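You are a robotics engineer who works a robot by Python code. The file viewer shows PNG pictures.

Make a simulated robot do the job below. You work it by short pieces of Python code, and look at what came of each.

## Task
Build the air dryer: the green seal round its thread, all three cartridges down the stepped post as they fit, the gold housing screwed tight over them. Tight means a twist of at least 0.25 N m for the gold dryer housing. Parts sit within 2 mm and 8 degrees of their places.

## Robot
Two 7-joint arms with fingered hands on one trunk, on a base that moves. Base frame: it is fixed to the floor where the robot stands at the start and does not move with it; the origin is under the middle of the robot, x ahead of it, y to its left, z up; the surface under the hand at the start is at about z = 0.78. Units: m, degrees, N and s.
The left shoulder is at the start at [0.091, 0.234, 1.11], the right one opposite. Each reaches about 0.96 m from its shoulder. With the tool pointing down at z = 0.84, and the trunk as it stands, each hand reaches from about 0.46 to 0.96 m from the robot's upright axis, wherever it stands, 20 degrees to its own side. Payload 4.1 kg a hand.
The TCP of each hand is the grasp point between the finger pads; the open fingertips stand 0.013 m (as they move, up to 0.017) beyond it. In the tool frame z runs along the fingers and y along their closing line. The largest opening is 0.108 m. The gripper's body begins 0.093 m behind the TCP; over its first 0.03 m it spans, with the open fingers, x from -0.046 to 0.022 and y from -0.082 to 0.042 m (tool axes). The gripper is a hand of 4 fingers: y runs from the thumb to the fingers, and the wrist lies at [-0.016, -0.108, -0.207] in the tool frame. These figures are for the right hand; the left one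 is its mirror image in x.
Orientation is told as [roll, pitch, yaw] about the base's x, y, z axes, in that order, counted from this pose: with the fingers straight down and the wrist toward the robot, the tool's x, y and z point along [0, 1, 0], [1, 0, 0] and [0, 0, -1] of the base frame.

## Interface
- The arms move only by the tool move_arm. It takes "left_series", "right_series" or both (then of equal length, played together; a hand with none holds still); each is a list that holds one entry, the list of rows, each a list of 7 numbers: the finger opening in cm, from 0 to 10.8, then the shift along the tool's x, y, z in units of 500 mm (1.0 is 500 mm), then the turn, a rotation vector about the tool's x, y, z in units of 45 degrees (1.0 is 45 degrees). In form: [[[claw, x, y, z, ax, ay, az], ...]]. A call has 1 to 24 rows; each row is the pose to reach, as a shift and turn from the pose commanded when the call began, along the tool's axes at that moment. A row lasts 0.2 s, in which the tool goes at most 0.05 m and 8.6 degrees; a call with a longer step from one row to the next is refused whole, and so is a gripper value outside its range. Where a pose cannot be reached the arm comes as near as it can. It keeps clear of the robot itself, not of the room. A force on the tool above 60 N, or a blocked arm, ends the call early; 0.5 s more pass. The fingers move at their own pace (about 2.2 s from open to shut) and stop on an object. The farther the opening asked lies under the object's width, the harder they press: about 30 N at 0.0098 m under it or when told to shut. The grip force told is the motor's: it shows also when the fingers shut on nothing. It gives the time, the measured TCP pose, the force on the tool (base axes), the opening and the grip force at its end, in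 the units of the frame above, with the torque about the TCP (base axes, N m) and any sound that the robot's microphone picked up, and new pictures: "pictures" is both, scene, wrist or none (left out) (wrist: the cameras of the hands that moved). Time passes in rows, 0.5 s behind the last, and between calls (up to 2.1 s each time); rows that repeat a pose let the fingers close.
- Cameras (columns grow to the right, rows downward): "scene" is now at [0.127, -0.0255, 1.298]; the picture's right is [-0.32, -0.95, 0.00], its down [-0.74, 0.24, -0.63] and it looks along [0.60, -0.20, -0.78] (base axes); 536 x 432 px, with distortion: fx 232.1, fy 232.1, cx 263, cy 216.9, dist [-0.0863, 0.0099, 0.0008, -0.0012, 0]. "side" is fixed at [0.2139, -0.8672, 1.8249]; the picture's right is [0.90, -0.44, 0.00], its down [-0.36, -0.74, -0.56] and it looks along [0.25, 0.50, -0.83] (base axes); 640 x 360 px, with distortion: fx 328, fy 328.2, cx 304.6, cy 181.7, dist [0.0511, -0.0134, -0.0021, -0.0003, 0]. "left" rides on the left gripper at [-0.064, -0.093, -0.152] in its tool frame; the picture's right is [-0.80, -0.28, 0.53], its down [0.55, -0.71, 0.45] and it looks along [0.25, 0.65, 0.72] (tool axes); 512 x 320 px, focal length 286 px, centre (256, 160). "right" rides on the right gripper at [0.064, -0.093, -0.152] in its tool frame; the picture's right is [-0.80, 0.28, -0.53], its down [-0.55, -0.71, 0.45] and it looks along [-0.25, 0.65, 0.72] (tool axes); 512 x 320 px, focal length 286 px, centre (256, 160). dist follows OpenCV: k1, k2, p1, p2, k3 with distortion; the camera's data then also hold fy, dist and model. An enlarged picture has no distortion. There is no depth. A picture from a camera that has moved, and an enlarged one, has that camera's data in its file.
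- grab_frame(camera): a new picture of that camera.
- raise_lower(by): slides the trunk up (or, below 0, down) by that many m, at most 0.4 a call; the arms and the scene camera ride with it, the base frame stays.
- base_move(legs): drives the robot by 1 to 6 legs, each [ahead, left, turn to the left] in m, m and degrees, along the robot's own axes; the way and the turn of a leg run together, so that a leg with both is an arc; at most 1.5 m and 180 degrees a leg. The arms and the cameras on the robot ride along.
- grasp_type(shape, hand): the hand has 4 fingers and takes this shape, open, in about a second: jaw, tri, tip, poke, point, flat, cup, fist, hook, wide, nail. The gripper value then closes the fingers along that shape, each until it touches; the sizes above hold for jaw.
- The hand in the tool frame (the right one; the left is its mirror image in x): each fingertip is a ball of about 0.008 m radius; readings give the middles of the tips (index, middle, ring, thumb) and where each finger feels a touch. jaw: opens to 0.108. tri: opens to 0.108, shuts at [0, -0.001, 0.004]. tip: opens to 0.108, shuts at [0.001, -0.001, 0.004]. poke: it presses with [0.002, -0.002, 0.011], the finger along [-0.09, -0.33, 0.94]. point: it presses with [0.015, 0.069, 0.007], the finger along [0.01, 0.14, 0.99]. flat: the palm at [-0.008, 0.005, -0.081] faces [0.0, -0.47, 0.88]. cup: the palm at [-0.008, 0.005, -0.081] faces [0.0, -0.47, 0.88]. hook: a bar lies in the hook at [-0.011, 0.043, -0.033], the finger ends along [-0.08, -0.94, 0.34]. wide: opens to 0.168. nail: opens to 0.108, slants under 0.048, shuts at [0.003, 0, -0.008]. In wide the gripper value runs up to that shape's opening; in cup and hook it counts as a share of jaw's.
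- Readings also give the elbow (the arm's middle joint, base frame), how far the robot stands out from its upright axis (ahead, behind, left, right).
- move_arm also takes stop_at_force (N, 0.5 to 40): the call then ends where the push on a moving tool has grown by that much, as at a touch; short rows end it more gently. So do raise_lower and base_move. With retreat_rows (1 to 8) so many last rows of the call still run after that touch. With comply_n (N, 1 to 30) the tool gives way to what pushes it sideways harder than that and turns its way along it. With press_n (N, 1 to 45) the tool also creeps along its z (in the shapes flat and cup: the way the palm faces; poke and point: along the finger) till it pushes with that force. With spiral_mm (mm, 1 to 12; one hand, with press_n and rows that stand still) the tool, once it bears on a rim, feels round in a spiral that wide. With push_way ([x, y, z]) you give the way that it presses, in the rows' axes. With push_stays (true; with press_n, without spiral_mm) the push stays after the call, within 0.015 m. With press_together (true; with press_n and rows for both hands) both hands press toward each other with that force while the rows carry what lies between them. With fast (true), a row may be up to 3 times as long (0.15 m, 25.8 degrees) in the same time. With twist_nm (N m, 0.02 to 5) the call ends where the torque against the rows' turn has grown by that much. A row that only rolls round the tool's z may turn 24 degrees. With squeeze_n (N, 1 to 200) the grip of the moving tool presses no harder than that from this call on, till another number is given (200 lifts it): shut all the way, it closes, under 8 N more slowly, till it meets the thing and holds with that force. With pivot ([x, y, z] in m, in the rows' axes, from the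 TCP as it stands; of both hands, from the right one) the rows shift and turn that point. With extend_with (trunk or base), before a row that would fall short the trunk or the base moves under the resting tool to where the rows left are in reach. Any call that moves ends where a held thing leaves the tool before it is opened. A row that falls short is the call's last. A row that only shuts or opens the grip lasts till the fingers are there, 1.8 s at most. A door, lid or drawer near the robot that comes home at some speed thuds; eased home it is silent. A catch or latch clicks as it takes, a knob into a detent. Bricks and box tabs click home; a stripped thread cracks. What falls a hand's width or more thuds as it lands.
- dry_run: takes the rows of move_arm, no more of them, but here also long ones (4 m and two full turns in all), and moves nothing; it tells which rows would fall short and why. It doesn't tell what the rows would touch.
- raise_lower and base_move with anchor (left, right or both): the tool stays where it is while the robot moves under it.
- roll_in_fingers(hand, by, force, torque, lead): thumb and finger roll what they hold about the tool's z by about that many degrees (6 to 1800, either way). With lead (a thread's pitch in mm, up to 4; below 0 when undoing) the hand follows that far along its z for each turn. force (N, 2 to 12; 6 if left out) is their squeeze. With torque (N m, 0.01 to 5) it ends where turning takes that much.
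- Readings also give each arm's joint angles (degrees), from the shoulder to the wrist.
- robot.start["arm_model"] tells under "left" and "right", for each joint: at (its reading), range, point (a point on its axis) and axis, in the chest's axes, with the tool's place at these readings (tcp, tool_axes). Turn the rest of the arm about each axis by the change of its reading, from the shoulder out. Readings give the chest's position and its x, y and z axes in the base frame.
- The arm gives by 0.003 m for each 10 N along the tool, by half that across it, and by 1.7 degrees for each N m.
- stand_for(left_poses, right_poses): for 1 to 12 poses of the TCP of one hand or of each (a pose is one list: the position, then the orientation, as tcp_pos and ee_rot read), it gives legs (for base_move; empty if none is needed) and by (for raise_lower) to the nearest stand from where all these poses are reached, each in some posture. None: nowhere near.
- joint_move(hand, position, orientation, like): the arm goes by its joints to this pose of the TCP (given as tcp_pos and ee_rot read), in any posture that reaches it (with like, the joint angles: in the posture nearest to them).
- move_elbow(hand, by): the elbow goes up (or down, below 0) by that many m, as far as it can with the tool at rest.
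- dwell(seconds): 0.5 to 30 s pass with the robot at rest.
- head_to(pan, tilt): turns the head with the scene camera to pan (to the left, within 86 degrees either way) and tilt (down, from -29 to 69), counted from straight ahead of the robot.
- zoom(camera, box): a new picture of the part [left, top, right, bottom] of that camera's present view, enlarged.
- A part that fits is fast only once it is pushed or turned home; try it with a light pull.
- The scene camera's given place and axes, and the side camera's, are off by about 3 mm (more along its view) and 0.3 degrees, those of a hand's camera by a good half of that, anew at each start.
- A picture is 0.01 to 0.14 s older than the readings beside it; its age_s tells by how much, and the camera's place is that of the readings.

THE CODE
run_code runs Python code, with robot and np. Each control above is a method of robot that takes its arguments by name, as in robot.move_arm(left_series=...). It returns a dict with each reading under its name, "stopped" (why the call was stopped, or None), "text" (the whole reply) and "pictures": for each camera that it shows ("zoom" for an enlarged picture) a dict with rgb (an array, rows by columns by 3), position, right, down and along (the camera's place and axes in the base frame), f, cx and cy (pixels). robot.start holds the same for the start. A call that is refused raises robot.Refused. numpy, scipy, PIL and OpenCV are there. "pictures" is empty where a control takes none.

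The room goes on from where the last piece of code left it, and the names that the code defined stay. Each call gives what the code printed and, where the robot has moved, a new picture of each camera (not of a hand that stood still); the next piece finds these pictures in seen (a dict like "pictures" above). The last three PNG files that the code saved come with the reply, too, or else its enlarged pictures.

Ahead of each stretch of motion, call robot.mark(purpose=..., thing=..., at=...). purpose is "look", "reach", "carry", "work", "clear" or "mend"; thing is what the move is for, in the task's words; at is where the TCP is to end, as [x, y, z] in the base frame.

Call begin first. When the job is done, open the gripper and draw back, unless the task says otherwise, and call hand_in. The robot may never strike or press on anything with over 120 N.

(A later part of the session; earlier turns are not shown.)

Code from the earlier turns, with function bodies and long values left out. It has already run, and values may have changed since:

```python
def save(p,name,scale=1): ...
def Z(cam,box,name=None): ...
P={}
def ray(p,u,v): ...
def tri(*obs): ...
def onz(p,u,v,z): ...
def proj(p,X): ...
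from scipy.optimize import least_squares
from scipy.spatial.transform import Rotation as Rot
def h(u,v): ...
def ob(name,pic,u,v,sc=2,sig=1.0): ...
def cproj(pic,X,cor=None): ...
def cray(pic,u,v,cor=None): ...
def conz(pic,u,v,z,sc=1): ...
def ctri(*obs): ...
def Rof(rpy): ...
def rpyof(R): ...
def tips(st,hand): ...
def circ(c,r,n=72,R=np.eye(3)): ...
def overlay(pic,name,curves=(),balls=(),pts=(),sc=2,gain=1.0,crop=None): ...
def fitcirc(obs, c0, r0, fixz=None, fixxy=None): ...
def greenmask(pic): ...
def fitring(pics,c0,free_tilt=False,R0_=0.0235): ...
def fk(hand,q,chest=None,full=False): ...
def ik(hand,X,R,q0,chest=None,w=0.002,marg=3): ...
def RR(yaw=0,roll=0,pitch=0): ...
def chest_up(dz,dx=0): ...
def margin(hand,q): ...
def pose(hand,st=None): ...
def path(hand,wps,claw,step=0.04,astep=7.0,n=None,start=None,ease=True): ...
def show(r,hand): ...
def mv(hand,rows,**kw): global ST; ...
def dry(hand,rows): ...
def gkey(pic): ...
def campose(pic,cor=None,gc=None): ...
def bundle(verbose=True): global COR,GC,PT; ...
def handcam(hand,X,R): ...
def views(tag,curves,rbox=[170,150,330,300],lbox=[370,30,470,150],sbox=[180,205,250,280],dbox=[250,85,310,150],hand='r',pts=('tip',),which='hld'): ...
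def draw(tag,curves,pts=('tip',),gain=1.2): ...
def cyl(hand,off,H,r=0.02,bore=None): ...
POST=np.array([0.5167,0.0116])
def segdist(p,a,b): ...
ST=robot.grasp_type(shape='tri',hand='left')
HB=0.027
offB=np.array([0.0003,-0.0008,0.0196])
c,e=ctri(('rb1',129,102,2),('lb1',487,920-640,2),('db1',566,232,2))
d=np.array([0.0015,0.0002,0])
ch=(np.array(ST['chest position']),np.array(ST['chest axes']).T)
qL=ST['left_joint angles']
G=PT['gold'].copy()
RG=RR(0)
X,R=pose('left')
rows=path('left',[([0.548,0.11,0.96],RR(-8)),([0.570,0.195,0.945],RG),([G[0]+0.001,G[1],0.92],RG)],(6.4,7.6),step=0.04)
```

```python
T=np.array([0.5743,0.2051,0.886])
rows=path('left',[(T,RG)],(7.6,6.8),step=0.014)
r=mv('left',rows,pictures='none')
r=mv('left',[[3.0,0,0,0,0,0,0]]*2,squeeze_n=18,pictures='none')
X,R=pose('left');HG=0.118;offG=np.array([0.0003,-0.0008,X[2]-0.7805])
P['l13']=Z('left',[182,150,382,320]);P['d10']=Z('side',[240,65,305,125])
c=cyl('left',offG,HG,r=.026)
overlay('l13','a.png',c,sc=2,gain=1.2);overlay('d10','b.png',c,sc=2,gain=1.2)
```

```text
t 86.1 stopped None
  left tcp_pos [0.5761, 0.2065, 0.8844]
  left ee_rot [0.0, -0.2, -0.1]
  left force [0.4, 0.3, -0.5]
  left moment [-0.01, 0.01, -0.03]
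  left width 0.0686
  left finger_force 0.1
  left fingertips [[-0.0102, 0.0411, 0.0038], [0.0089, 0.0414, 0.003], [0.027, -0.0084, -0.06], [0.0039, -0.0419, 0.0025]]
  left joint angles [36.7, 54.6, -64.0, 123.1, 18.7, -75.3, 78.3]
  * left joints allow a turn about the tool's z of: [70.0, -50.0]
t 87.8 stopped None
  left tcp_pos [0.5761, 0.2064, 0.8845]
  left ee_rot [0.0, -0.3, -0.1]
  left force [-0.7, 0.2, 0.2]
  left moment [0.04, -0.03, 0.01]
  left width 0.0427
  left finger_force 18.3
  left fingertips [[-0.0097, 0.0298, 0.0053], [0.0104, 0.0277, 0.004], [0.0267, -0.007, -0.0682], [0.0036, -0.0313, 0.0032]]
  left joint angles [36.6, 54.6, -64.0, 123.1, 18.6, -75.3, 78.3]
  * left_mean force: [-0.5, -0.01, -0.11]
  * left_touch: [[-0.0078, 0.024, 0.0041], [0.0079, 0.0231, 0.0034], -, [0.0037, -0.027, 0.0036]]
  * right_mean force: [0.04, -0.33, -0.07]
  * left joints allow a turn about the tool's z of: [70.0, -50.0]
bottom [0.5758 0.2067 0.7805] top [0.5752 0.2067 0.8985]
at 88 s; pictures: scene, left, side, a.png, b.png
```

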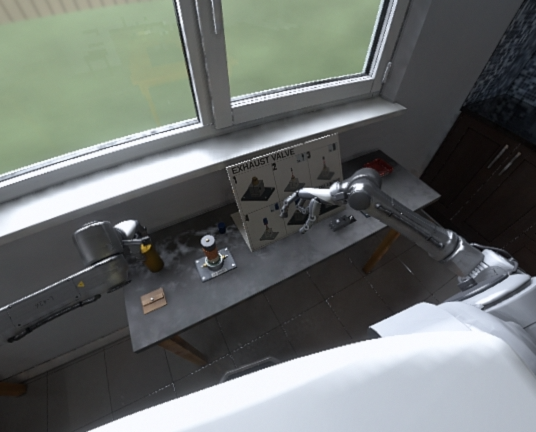

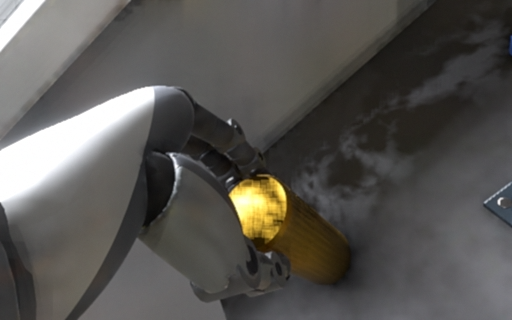

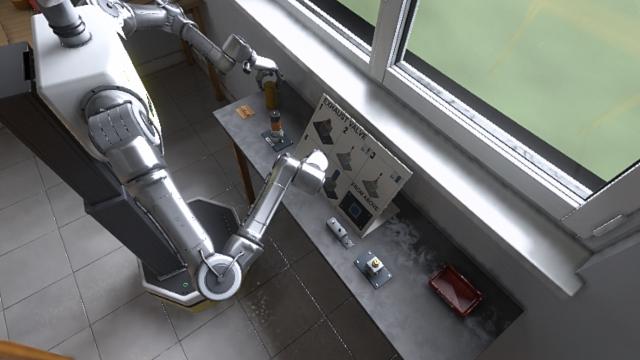

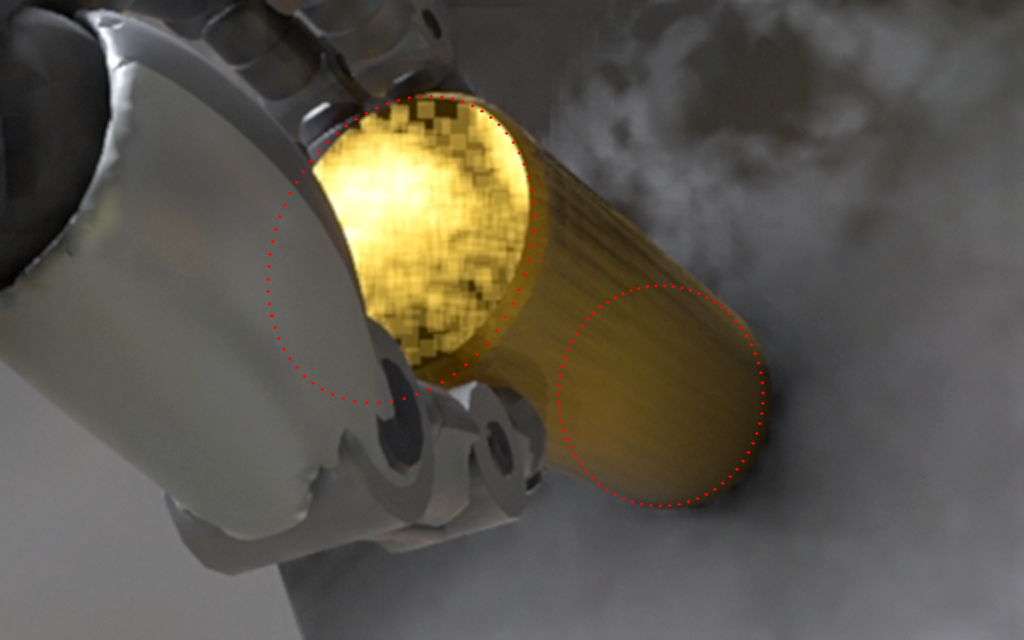

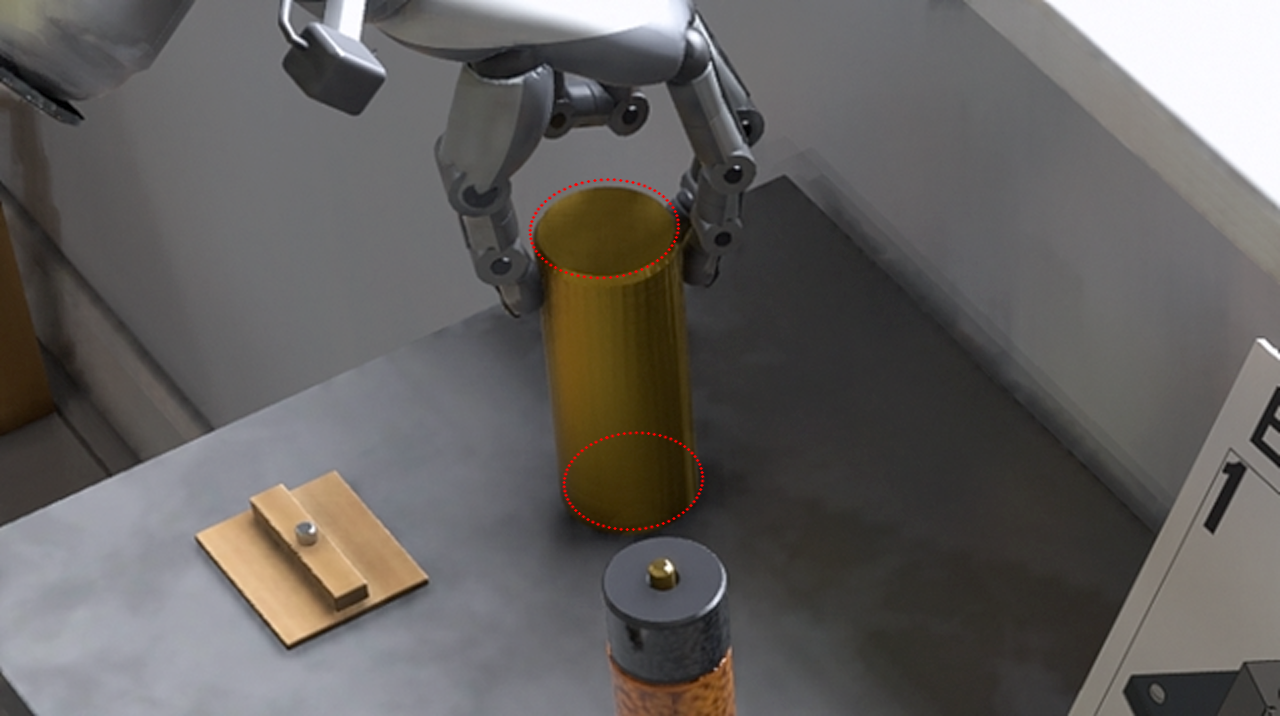

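```python
X,R=pose('left')
offG=np.array([0.0,-0.002,0.104]);RH=RR(10)
T=np.r_[POST,0.9365]-RH@offG
rows=path('left',[(X+[-0.004,0,0.035],R),([0.548,0.15,1.0],RR(3)),([0.528,0.07,1.05],RR(8)),(T+[0.001,0.012,0.006],RH),(T,RH)],3.0,step=0.033)
dry('left',rows)
```

```text
12 rows: every row is in reach
left fingertips at the last pose, as now bent (base frame): [[0.549, 0.006, 1.036], [0.544, 0.025, 1.037], [0.507, 0.036, 1.109], [0.487, 0.008, 1.038]]
at 88 s; pictures: scene, side
```

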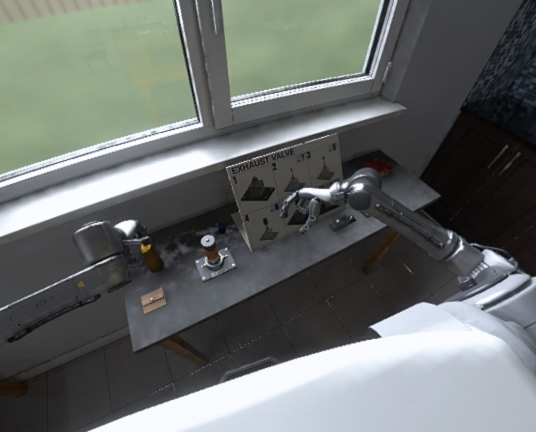

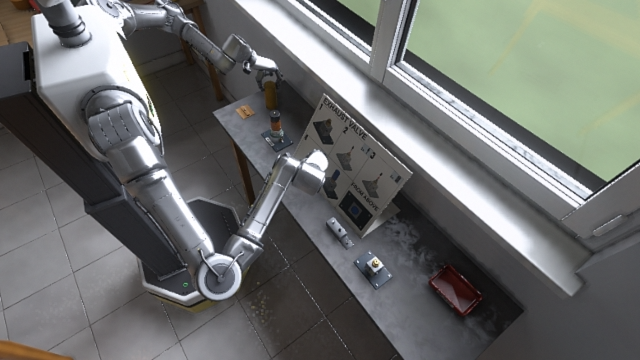

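```python
robot.mark(purpose='carry',thing='gold housing',at=[0.517,0.012,0.93])
r=mv('left',rows,pictures='none')
views('g1',cyl('left',offG,HG,r=.026),lbox=[200,150,420,320],rbox=[0,0,160,150],sbox=[175,190,250,280],dbox=[245,65,305,150])
```

```text
t 90.7 stopped None
  left tcp_pos [0.5175, 0.0098, 1.0402]
  left ee_rot [0.0, -0.1, 10.2]
  left force [-0.5, 0.3, -1.9]
  left moment [0.01, 0.04, 0.0]
  left width 0.0424
  left finger_force 17.6
  left fingertips [[-0.0088, 0.0286, 0.0036], [0.0104, 0.0277, 0.004], [0.0271, -0.0041, -0.0709], [0.0036, -0.0313, 0.0032]]
  left joint angles [74.6, 35.1, -78.5, 133.7, 44.5, -108.3, 117.9]
  * left_touch: [[-0.0078, 0.025, 0.0038], [0.0076, 0.0234, 0.0045], -, [0.0029, -0.0268, 0.0028]]
  * left joints allow a turn about the tool's z of: [280.0, -50.0]
bottom [0.5157 0.0095 0.9362] top [0.5155 0.0094 1.0542]
at 91 s; pictures: scene, left, side, a.png, b.png, c.png
```

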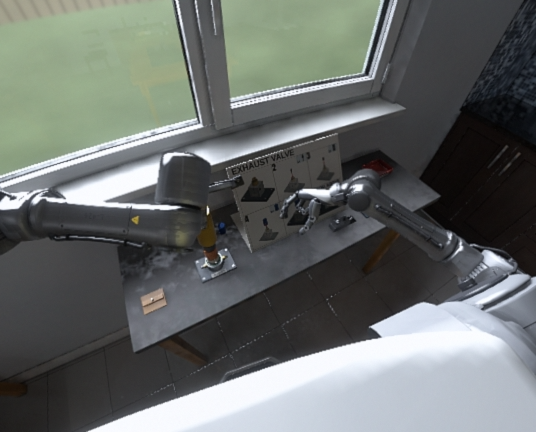

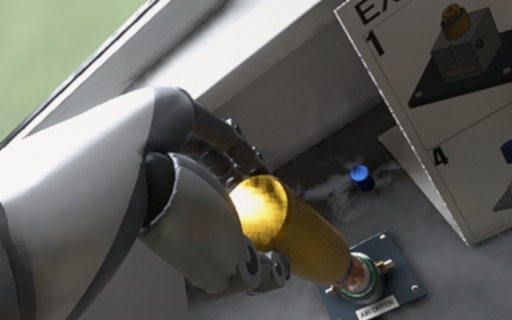

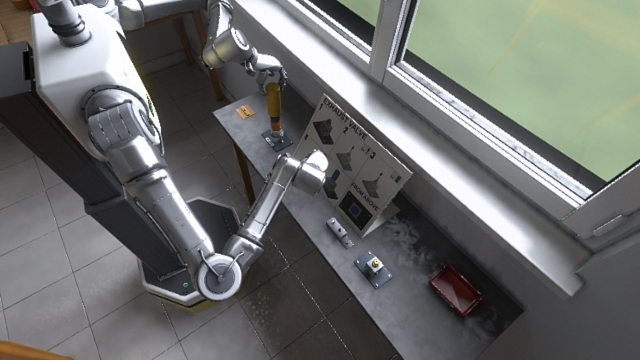

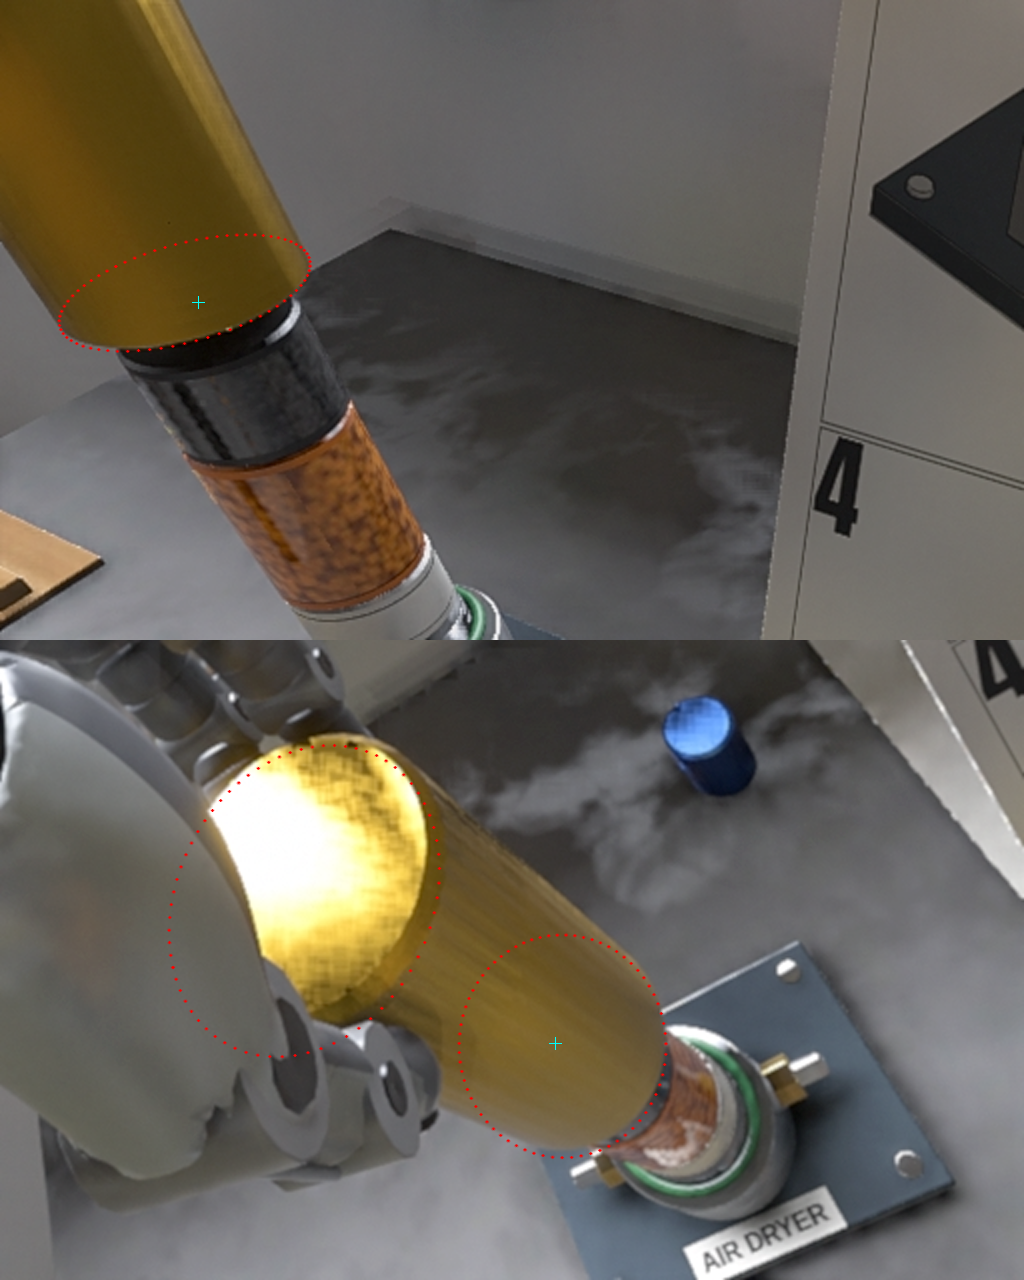

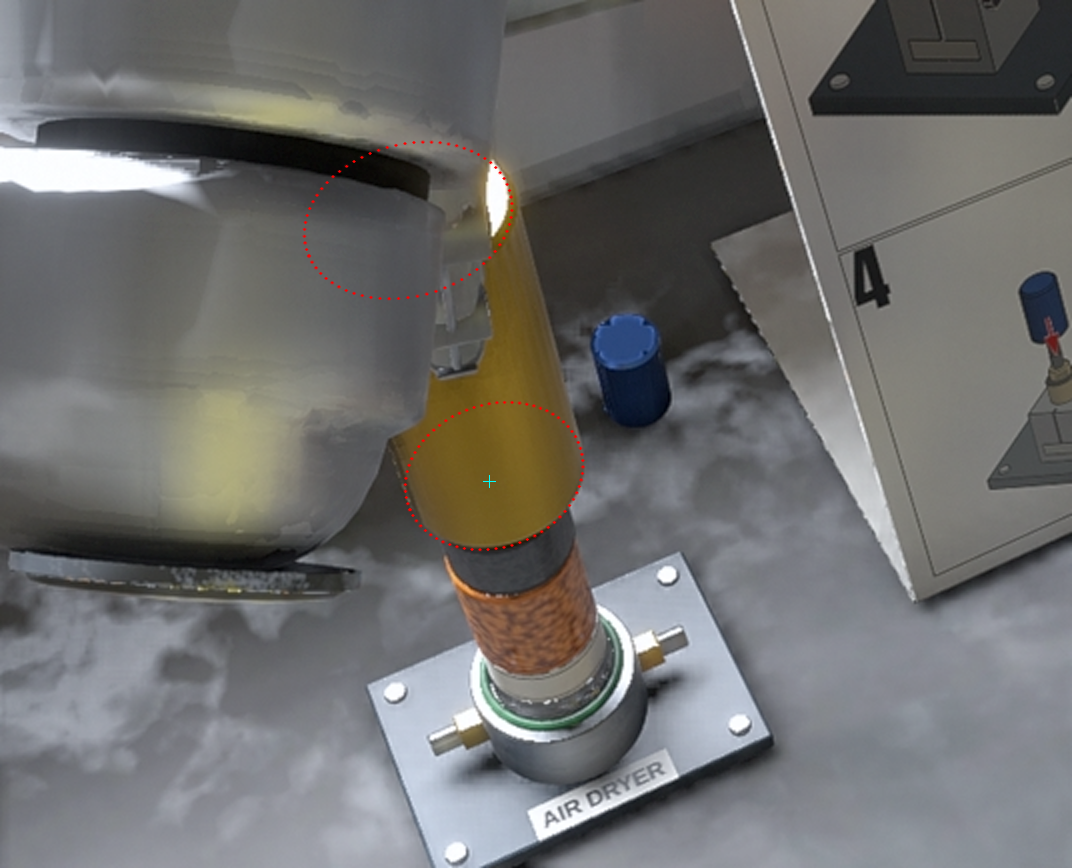

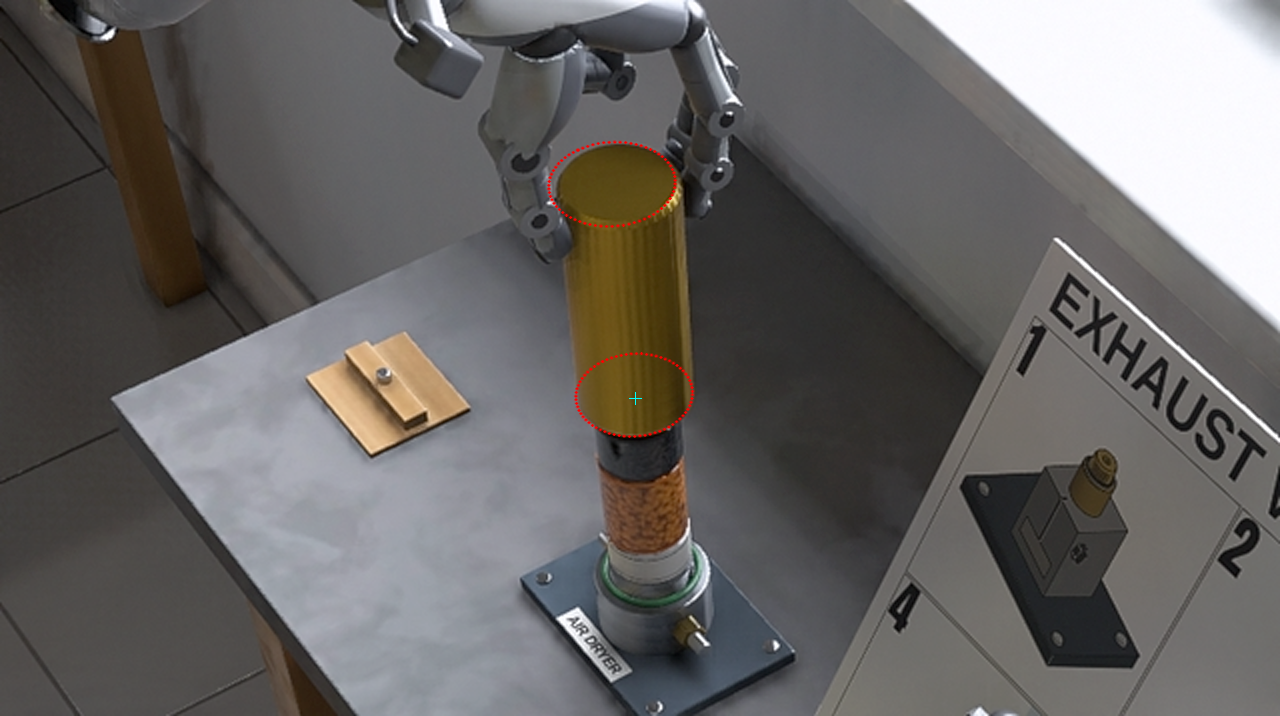

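```python
from scipy.ndimage import map_coordinates, gaussian_filter
ob('b_fr','lg1',788,970-640);ob('b_nr','lg1',908,1164-640);ob('blue','lg1',700,726-640)
ob('tc','rg1',391,229);ob('rp3','rg1',103,562)
ob('b_fr','sg1',667,575);ob('b_fl','sg1',395,692);ob('b_nr','sg1',739,724);ob('b_nl','sg1',456,852)
bundle(['tip'])
def goldness(pic):
    a=np.asarray(P[pic]['rgb']).astype(float);return gaussian_filter((a[...,0]+a[...,1])/2-a[...,2],0.7)
def cylframe(x): return Rot.from_rotvec([x[3],x[4],0]).as_matrix()
def edges(pic,x,H,sel,r=0.026,w=9):
    g=goldness(pic);o,_=campose(pic);Rc=cylframe(x);b=x[:3];ax=Rc[:,2];out=[]
    oc=Rc.T@(o-b);D=np.hypot(oc[0],oc[1]);th=np.arctan2(oc[1],oc[0]);al=np.arccos(r/D)
    cand=[]
    for nm,sg in (('a',1),('b',-1)):
        if nm in sel:
            for z in np.linspace(*sel[nm],16):
                n=Rc@[np.cos(th+sg*al),np.sin(th+sg*al),0];cand.append(('s',b+r*n+z*ax,n))
    if 'rim' in sel:
        for t in np.linspace(-al*0.85,al*0.85,24):
            n=Rc@[np.cos(th+t),np.sin(th+t),0];cand.append(('r',b+r*n,-ax+0.0*n))
    for k,X,n in cand:
        u=cproj(pic,X);d=cproj(pic,X+n*0.001)-u;d/=np.linalg.norm(d)
        s=np.linspace(-w,w,8*w+1);q=u+s[:,None]*d
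        if q.min()<1 or q[:,0].max()>g.shape[1]-2 or q[:,1].max()>g.shape[0]-2: continue
        v=map_coordinates(g,[q[:,1],q[:,0]],order=1);dv=np.gradient(v);i=np.argmin(dv)
        if v[:8].mean()-v[-8:].mean()>10: out.append((k,q[i]))
    return out
def fitcyl(sels,x0,H=0.118,it=2):
    x=np.array(x0,float)
    for _ in range(it):
        E=[(pic,k,cray(pic,*q),q) for pic,sel in sels.items() for k,q in edges(pic,x,H,sel,r=x[5])]
        def res(x):
            ax=cylframe(x)[:,2];r=[]
            for pic,k,(o,d),q in E:
                if k=='s':
                    n=np.cross(d,ax);r.append(abs((o-x[:3])@n)/np.linalg.norm(n)-x[5])
                else:
                    p=o+d*((x[:3]-o)@ax)/(d@ax);r.append((np.linalg.norm(p-x[:3])-x[5]-0.0003)*abs(d@ax))
            return np.array(r)*1000
        s=least_squares(res,x,loss='soft_l1',f_scale=0.3,x_scale=[1e-3]*3+[.01]*2+[1e-3]);x=s.x
    for pic in sels: print(pic,[ (k,len(e),round(float(np.median(e)),2),round(float(np.std(e)),2)) for k in 'sr' for e in [[f for f,E_ in zip(s.fun,E) if E_[0]==pic and E_[1]==k]] if e])
    print('bottom',x[:3].round(4),'tilt deg',np.degrees(x[3:5]).round(2),'r',x[5].round(4),'top',(x[:3]+H*cylframe(x)[:,2]).round(4))
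    return x
def cylcur(x,H=0.118):
    Rc=cylframe(x);return [circ(x[:3],x[5],R=Rc),circ(x[:3]+(H-.002)*Rc[:,2],x[5],R=Rc),circ(x[:3]+H/2*Rc[:,2],x[5],R=Rc)]
xg=fitcyl({'rg1':{'a':(.003,.06),'b':(.003,.06),'rim':1},'dg1':{'a':(.003,.085),'b':(.003,.085),'rim':1},'sg1':{'a':(.003,.1),'b':(.002,.012),'rim':1},'lg1':{'a':(.003,.1),'b':(.003,.1)}},[.516,.0098,.9362,0,0.01,.026])
draw('g1',cylcur(xg))
```

```text
[[ 0.04  0.48 -5.21  0.    0.03 -0.06]
 [ 0.4   1.85  3.16  0.12  0.02 -0.02]
 [-0.46 -1.04 -2.04 -0.13  0.17 -0.22]
 [ 0.94  0.42  1.97 -0.12  0.14 -0.11]]
l [0.359 0.214 0.962] [ 0.13 -0.07 -0.01  0.    0.   -0.02]
l [0.36  0.213 0.99 ] [-0.59 -0.62  0.4   0.07 -0.05 -0.02]
l [ 0.408 -0.026  1.109] [-0.09 -0.06 -0.01  0.    0.01  0.01]
l [0.421 0.242 1.118] [ 0.16 -0.12 -0.11  0.01  0.02 -0.  ]
l [0.422 0.242 1.117] [-0.12  0.05  0.07 -0.   -0.02  0.  ]
l [0.422 0.242 1.117] [-0.03 -0.01 -0.22  0.01  0.02  0.01]
l [0.426 0.026 1.119] [ 0.08  0.75  0.02 -0.05 -0.04  0.03]
l [ 0.438 -0.069  1.193] [ 0.11  0.3  -0.18 -0.05  0.02  0.  ]
l [0.454 0.069 1.262] [ 0.22 -0.42 -0.08 -0.03  0.08 -0.07]
r [0.403 0.037 1.123] [-0.03 -0.23  0.06  0.03 -0.    0.  ]
r [0.409 0.043 1.109] [ 0.37  0.14  0.17 -0.01  0.04 -0.03]
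r [ 0.421 -0.026  1.106] [-0.16  0.17 -0.24 -0.03 -0.01 -0.02]
r [ 0.434 -0.315  1.077] [-0.53 -0.07 -0.43  0.02 -0.07 -0.01]
r [ 0.434 -0.314  1.077] [ 0.34  0.23  0.4  -0.02  0.04 -0.01]
r [ 0.434 -0.314  1.077] [ 0.19 -0.05  0.23 -0.04  0.07  0.02]
r [ 0.442 -0.386  1.248] [-0.24  0.01 -0.12 -0.   -0.04  0.02]
r [ 0.622 -0.556  0.981] [ 0.24 -0.1   0.05  0.01  0.02 -0.  ]
s [ 0.127 -0.026  1.298] [ 0.04 -0.04 -0.14 -0.01 -0.   -0.03]
s [ 0.127 -0.026  1.479] [ 0.06 -0.07  0.02  0.02  0.01  0.  ]
s [ 0.127 -0.026  1.476] [-0.09  0.17  0.02 -0.01 -0.    0.02]
s [ 0.128 -0.026  1.479] [-0.01 -0.02 -0.02  0.01 -0.    0.  ]
tip [0.5167 0.0116 0.9318] [0.7 0.6 0.8] [('s_post6', [-0.4, -0.2]), ('l_post6', [-0.3, -0.7]), ('d_ring6', [-0.1, 0.4]), ('s2_post', [-0.0, 0.3]), ('l5', [0.8, 0.4]), ('l9', [0.1, -0.1]), ('d7', [-0.2, 0.3]), ('rw4', [-0.3, -0.1]), ('ro4', [-0.5, -0.2])]
rg1 [('s', 17, 0.17, 0.2), ('r', 24, 0.01, 0.13)]
dg1 [('s', 32, 0.09, 0.69), ('r', 24, -0.21, 0.35)]
sg1 [('s', 32, -0.66, 0.74), ('r', 24, 0.17, 0.36)]
lg1 [('s', 24, 0.11, 0.74)]
bottom [0.5162 0.0084 0.9363] tilt deg [-0.1  1.1] r 0.0256 top [0.5184 0.0086 1.0543]
at 91 s; pictures: a.png, b.png, c.png
```

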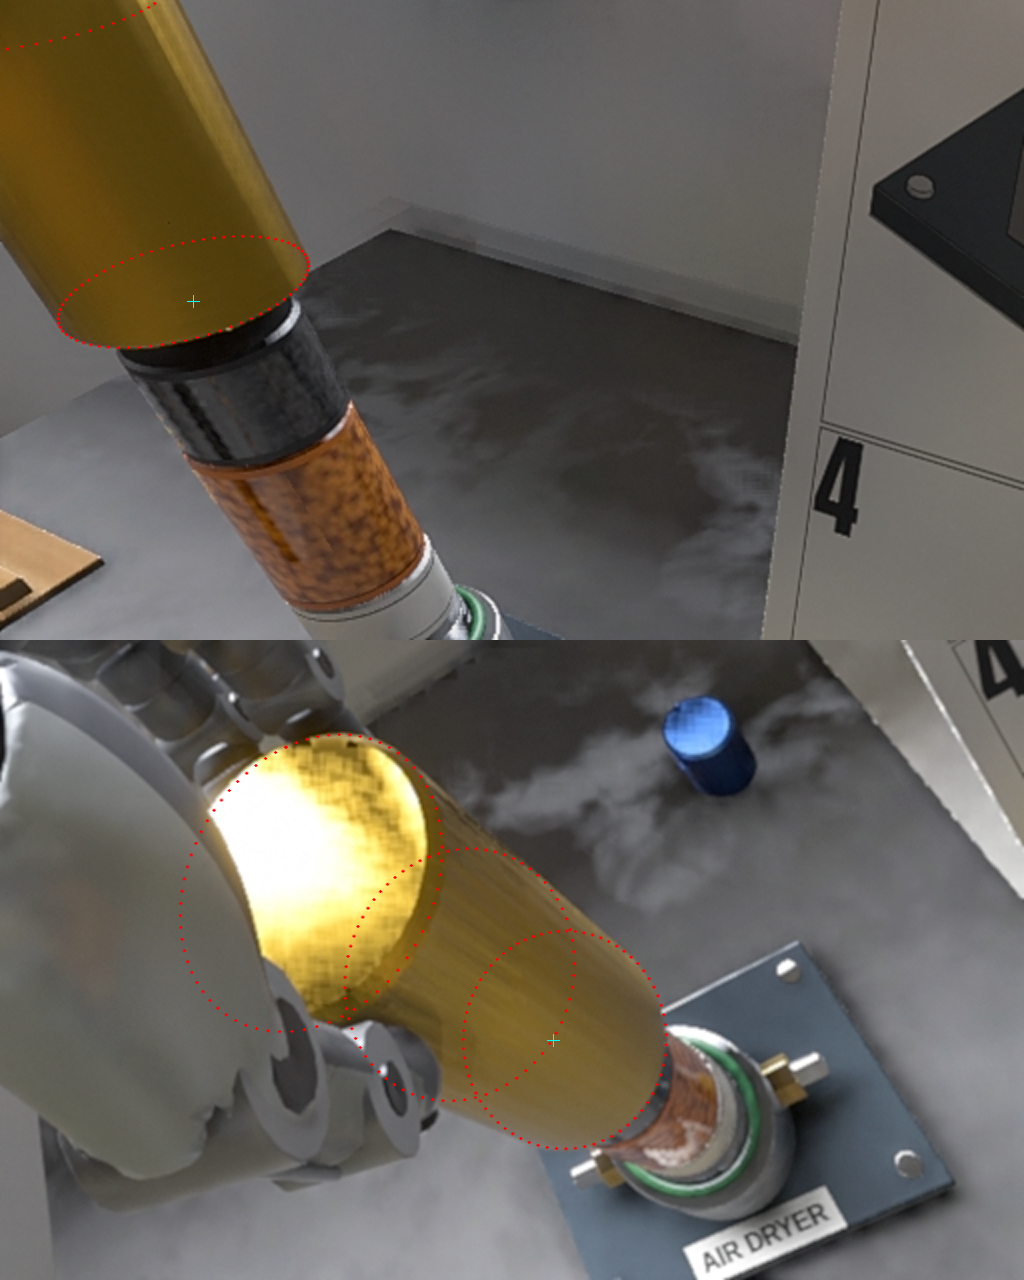

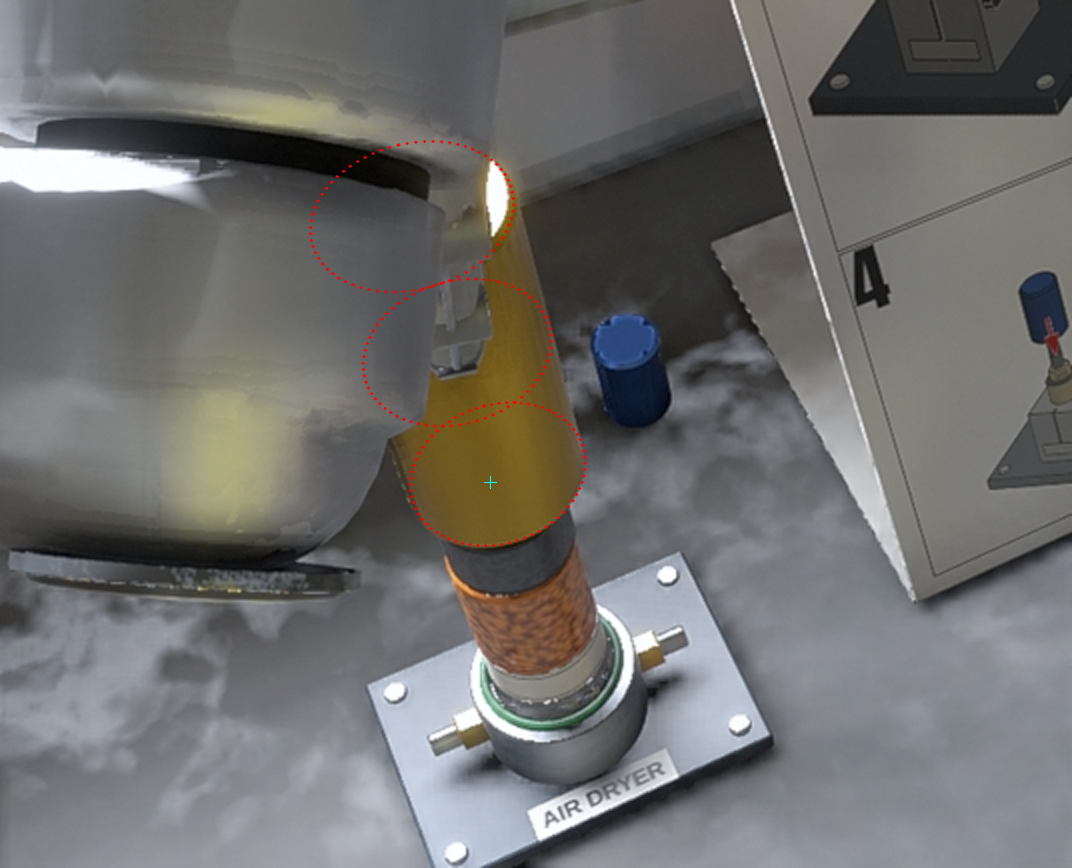

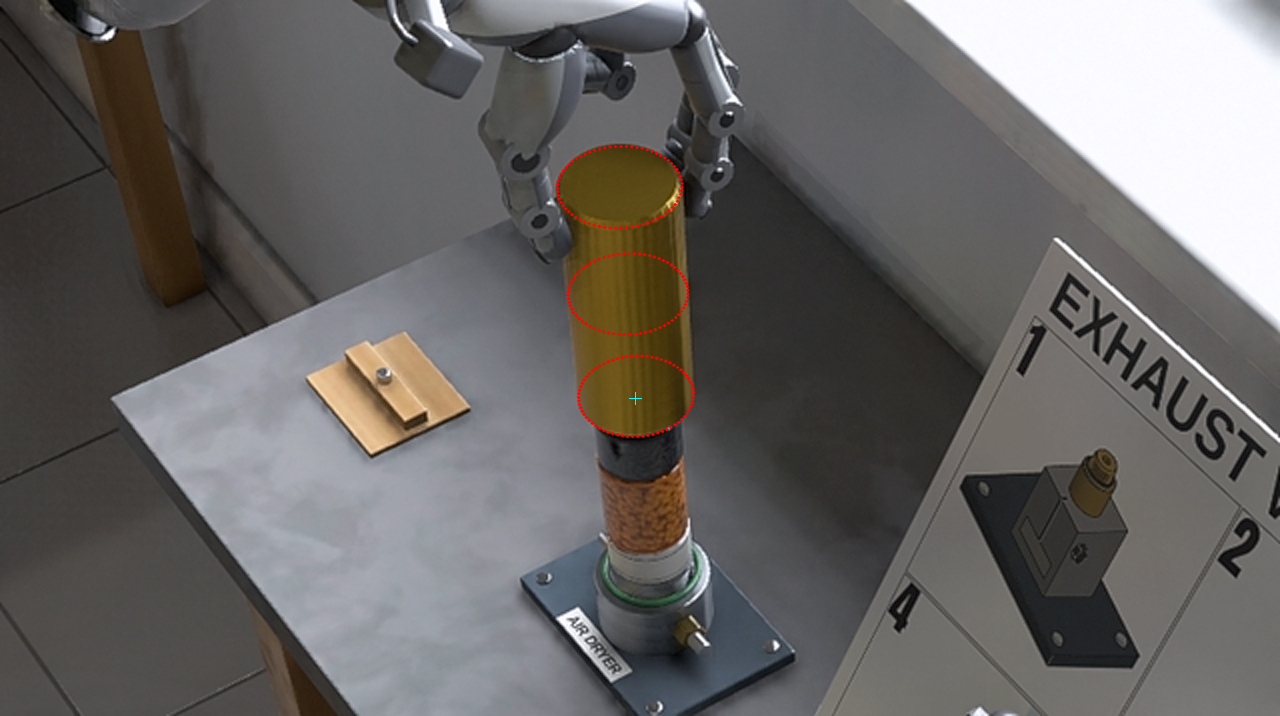

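```python
X,R=pose('left')
b0=np.array([0.516,0.0092,0.9363]);offG=R.T@(b0-X)
Rn=Rot.from_rotvec(np.radians([0.05,-1.0,0])).as_matrix()@R
tgt=lambda z:(np.r_[POST,z]-Rn@offG,Rn)
rows=path('left',[tgt(0.934),tgt(0.926),tgt(0.90)],3.0,step=0.006,ease=False)
r=mv('left',rows,pictures='none',stop_at_force=4)
X,R=pose('left');b=X+R@offG;print(b)
views('g2',cylcur(np.r_[b,0,0,.026]),lbox=[200,150,420,320],rbox=[0,30,160,180],sbox=[175,190,250,280],dbox=[245,65,305,150])
xg=fitcyl({'rg2':{'a':(.003,.08),'b':(.003,.08),'rim':1},'dg2':{'a':(.003,.085),'b':(.003,.085),'rim':1},'sg2':{'a':(.003,.06),'b':(.002,.012),'rim':1},'lg2':{'a':(.003,.1),'b':(.003,.1)}},np.r_[b,0,0,.026])
```

```text
t 92.7 stopped None
  left tcp_pos [0.5182, 0.0128, 1.0047]
  left ee_rot [-0.2, -1.1, 10.2]
  left force [0.7, -0.2, -2.8]
  left moment [-0.02, -0.04, 0.0]
  left width 0.0425
  left finger_force 17.1
  left fingertips [[-0.0088, 0.0286, 0.0036], [0.0104, 0.0277, 0.004], [0.0271, -0.0041, -0.0709], [0.0036, -0.0313, 0.0032]]
  left joint angles [78.3, 36.2, -88.7, 133.4, 41.5, -101.8, 123.8]
  * left_touch: [[-0.008, 0.0238, 0.0038], [0.008, 0.0236, 0.0045], -, [0.003, -0.0258, 0.0027]]
  * left joints allow a turn about the tool's z of: [90.0, -50.0]
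[0.51854907 0.01216421 0.90078997]
rg2 [('s', 22, 0.03, 0.14), ('r', 22, -0.04, 0.2)]
dg2 [('s', 32, 0.15, 0.89), ('r', 18, 0.03, 0.23)]
sg2 [('s', 32, -0.04, 0.38), ('r', 23, -0.07, 0.74)]
lg2 [('s', 23, -0.46, 0.81)]
bottom [0.5171 0.0111 0.9012] tilt deg [-0.81  0.49] r 0.0256 top [0.5181 0.0128 1.0192]
at 93 s; pictures: scene, left, side, a.png, b.png, c.png
```

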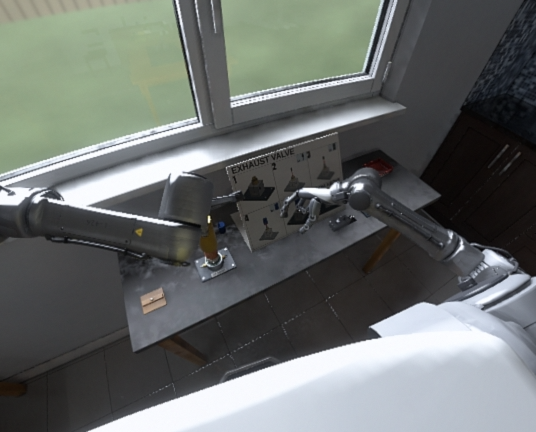

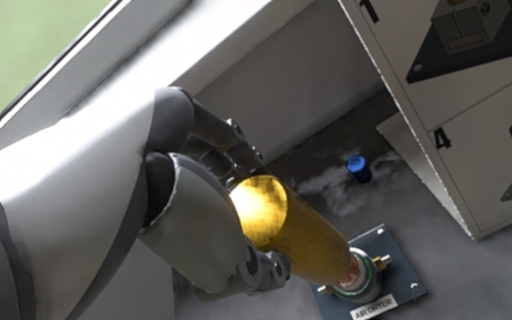

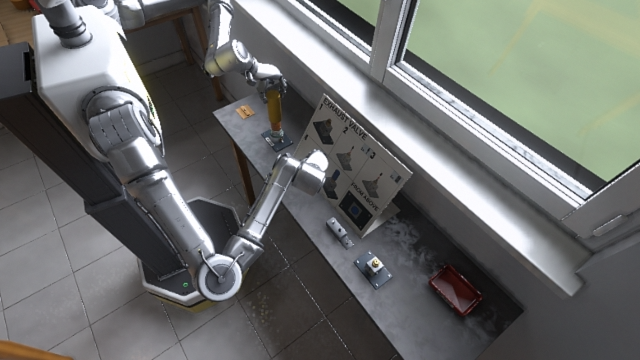

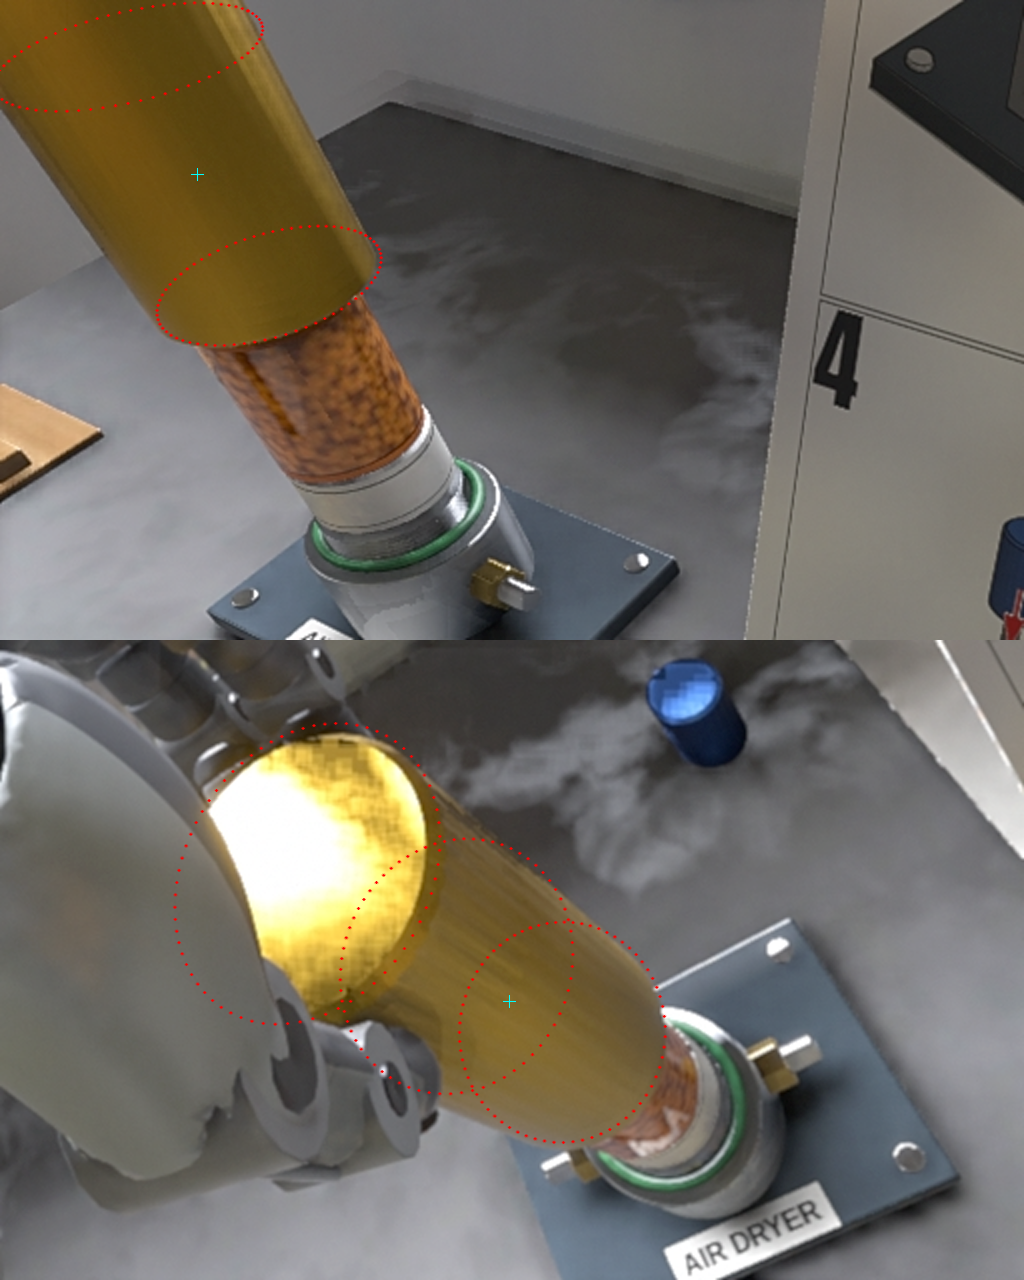

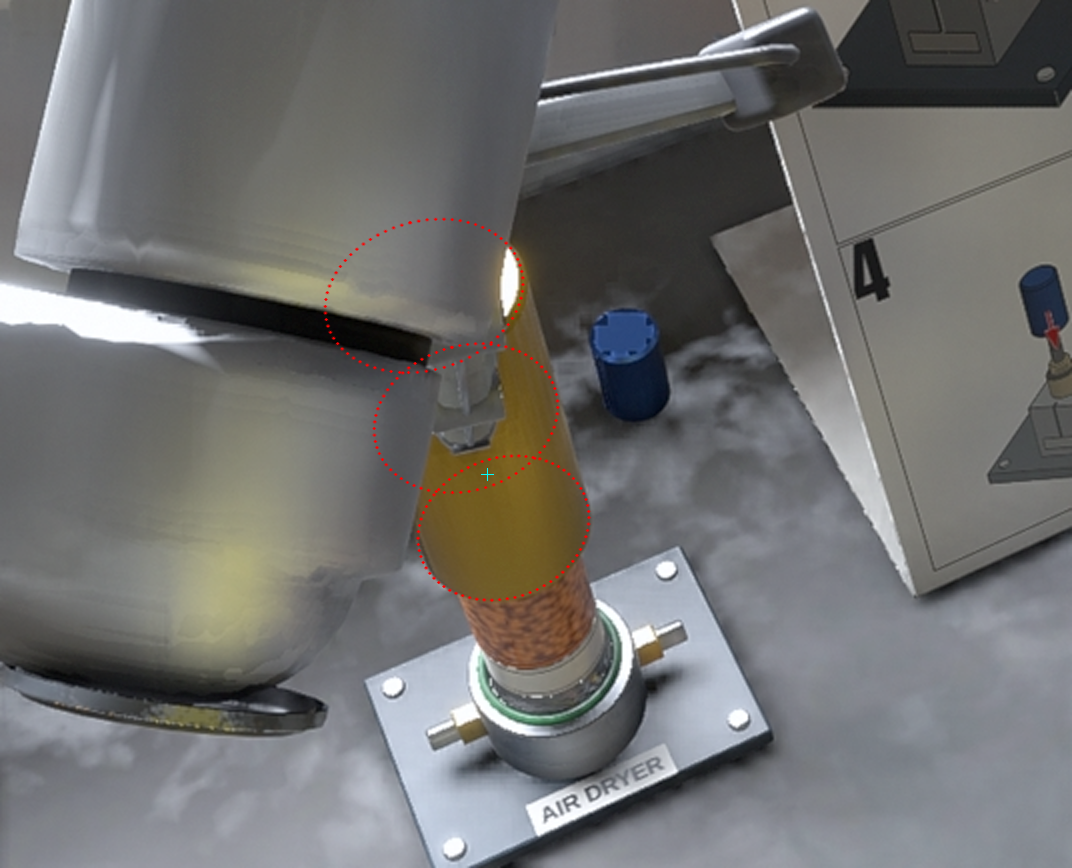

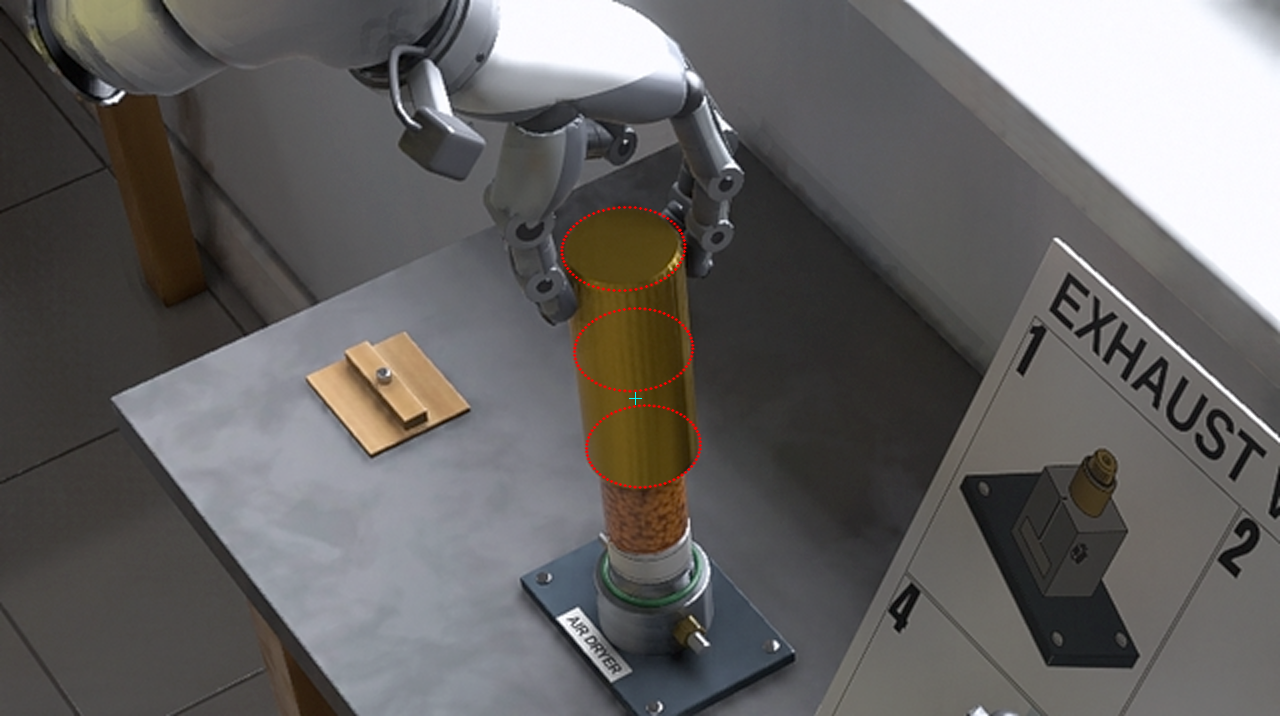

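```python
X,R=pose('left');d=np.array([-0.001,-0.0005,0])
rows=path('left',[(X+d+[0,0,-0.008],R),(X+d+[0,0,-0.083],R)],3.0,step=0.005,ease=False)
r=mv('left',rows,pictures='none',stop_at_force=5)
X,R=pose('left');b=X+R@offG;print(b)
views('g3',cylcur(np.r_[POST,b[2],0,0,.026]),lbox=[200,150,420,320],rbox=[20,70,170,200],sbox=[180,215,250,285],dbox=[250,85,305,155])
```

```text
t 96.6 stopped stopped in row 17 (left hand): the force on the tool changed by as much as was asked; the commanded pose now lies on the row's line, as far along as the tool got
  left tcp_pos [0.5165, 0.0139, 0.9322]
  left ee_rot [-0.2, -1.2, 10.2]
  left force [0.7, 2.6, -0.3]
  left moment [0.01, 0.02, 0.0]
  left width 0.0424
  left finger_force 18.2
  left fingertips [[-0.0088, 0.0286, 0.0036], [0.0104, 0.0277, 0.004], [0.0271, -0.0041, -0.0709], [0.0036, -0.0313, 0.0032]]
  left joint angles [72.1, 33.3, -95.8, 127.7, 31.4, -98.0, 124.6]
  * left_touch: [[-0.0078, 0.0253, 0.0043], [0.0081, 0.0239, 0.003], -, [0.0025, -0.027, 0.0026]]
  * left joints allow a turn about the tool's z of: [280.0, -50.0]
  * stopped in row 17 (left hand): the force on the tool changed by as much as was asked; the commanded pose now lies on the row's line, as far along as the tool got
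[0.51702756 0.01329633 0.82829053]
at 97 s; pictures: scene, left, side, a.png, b.png, c.png
```

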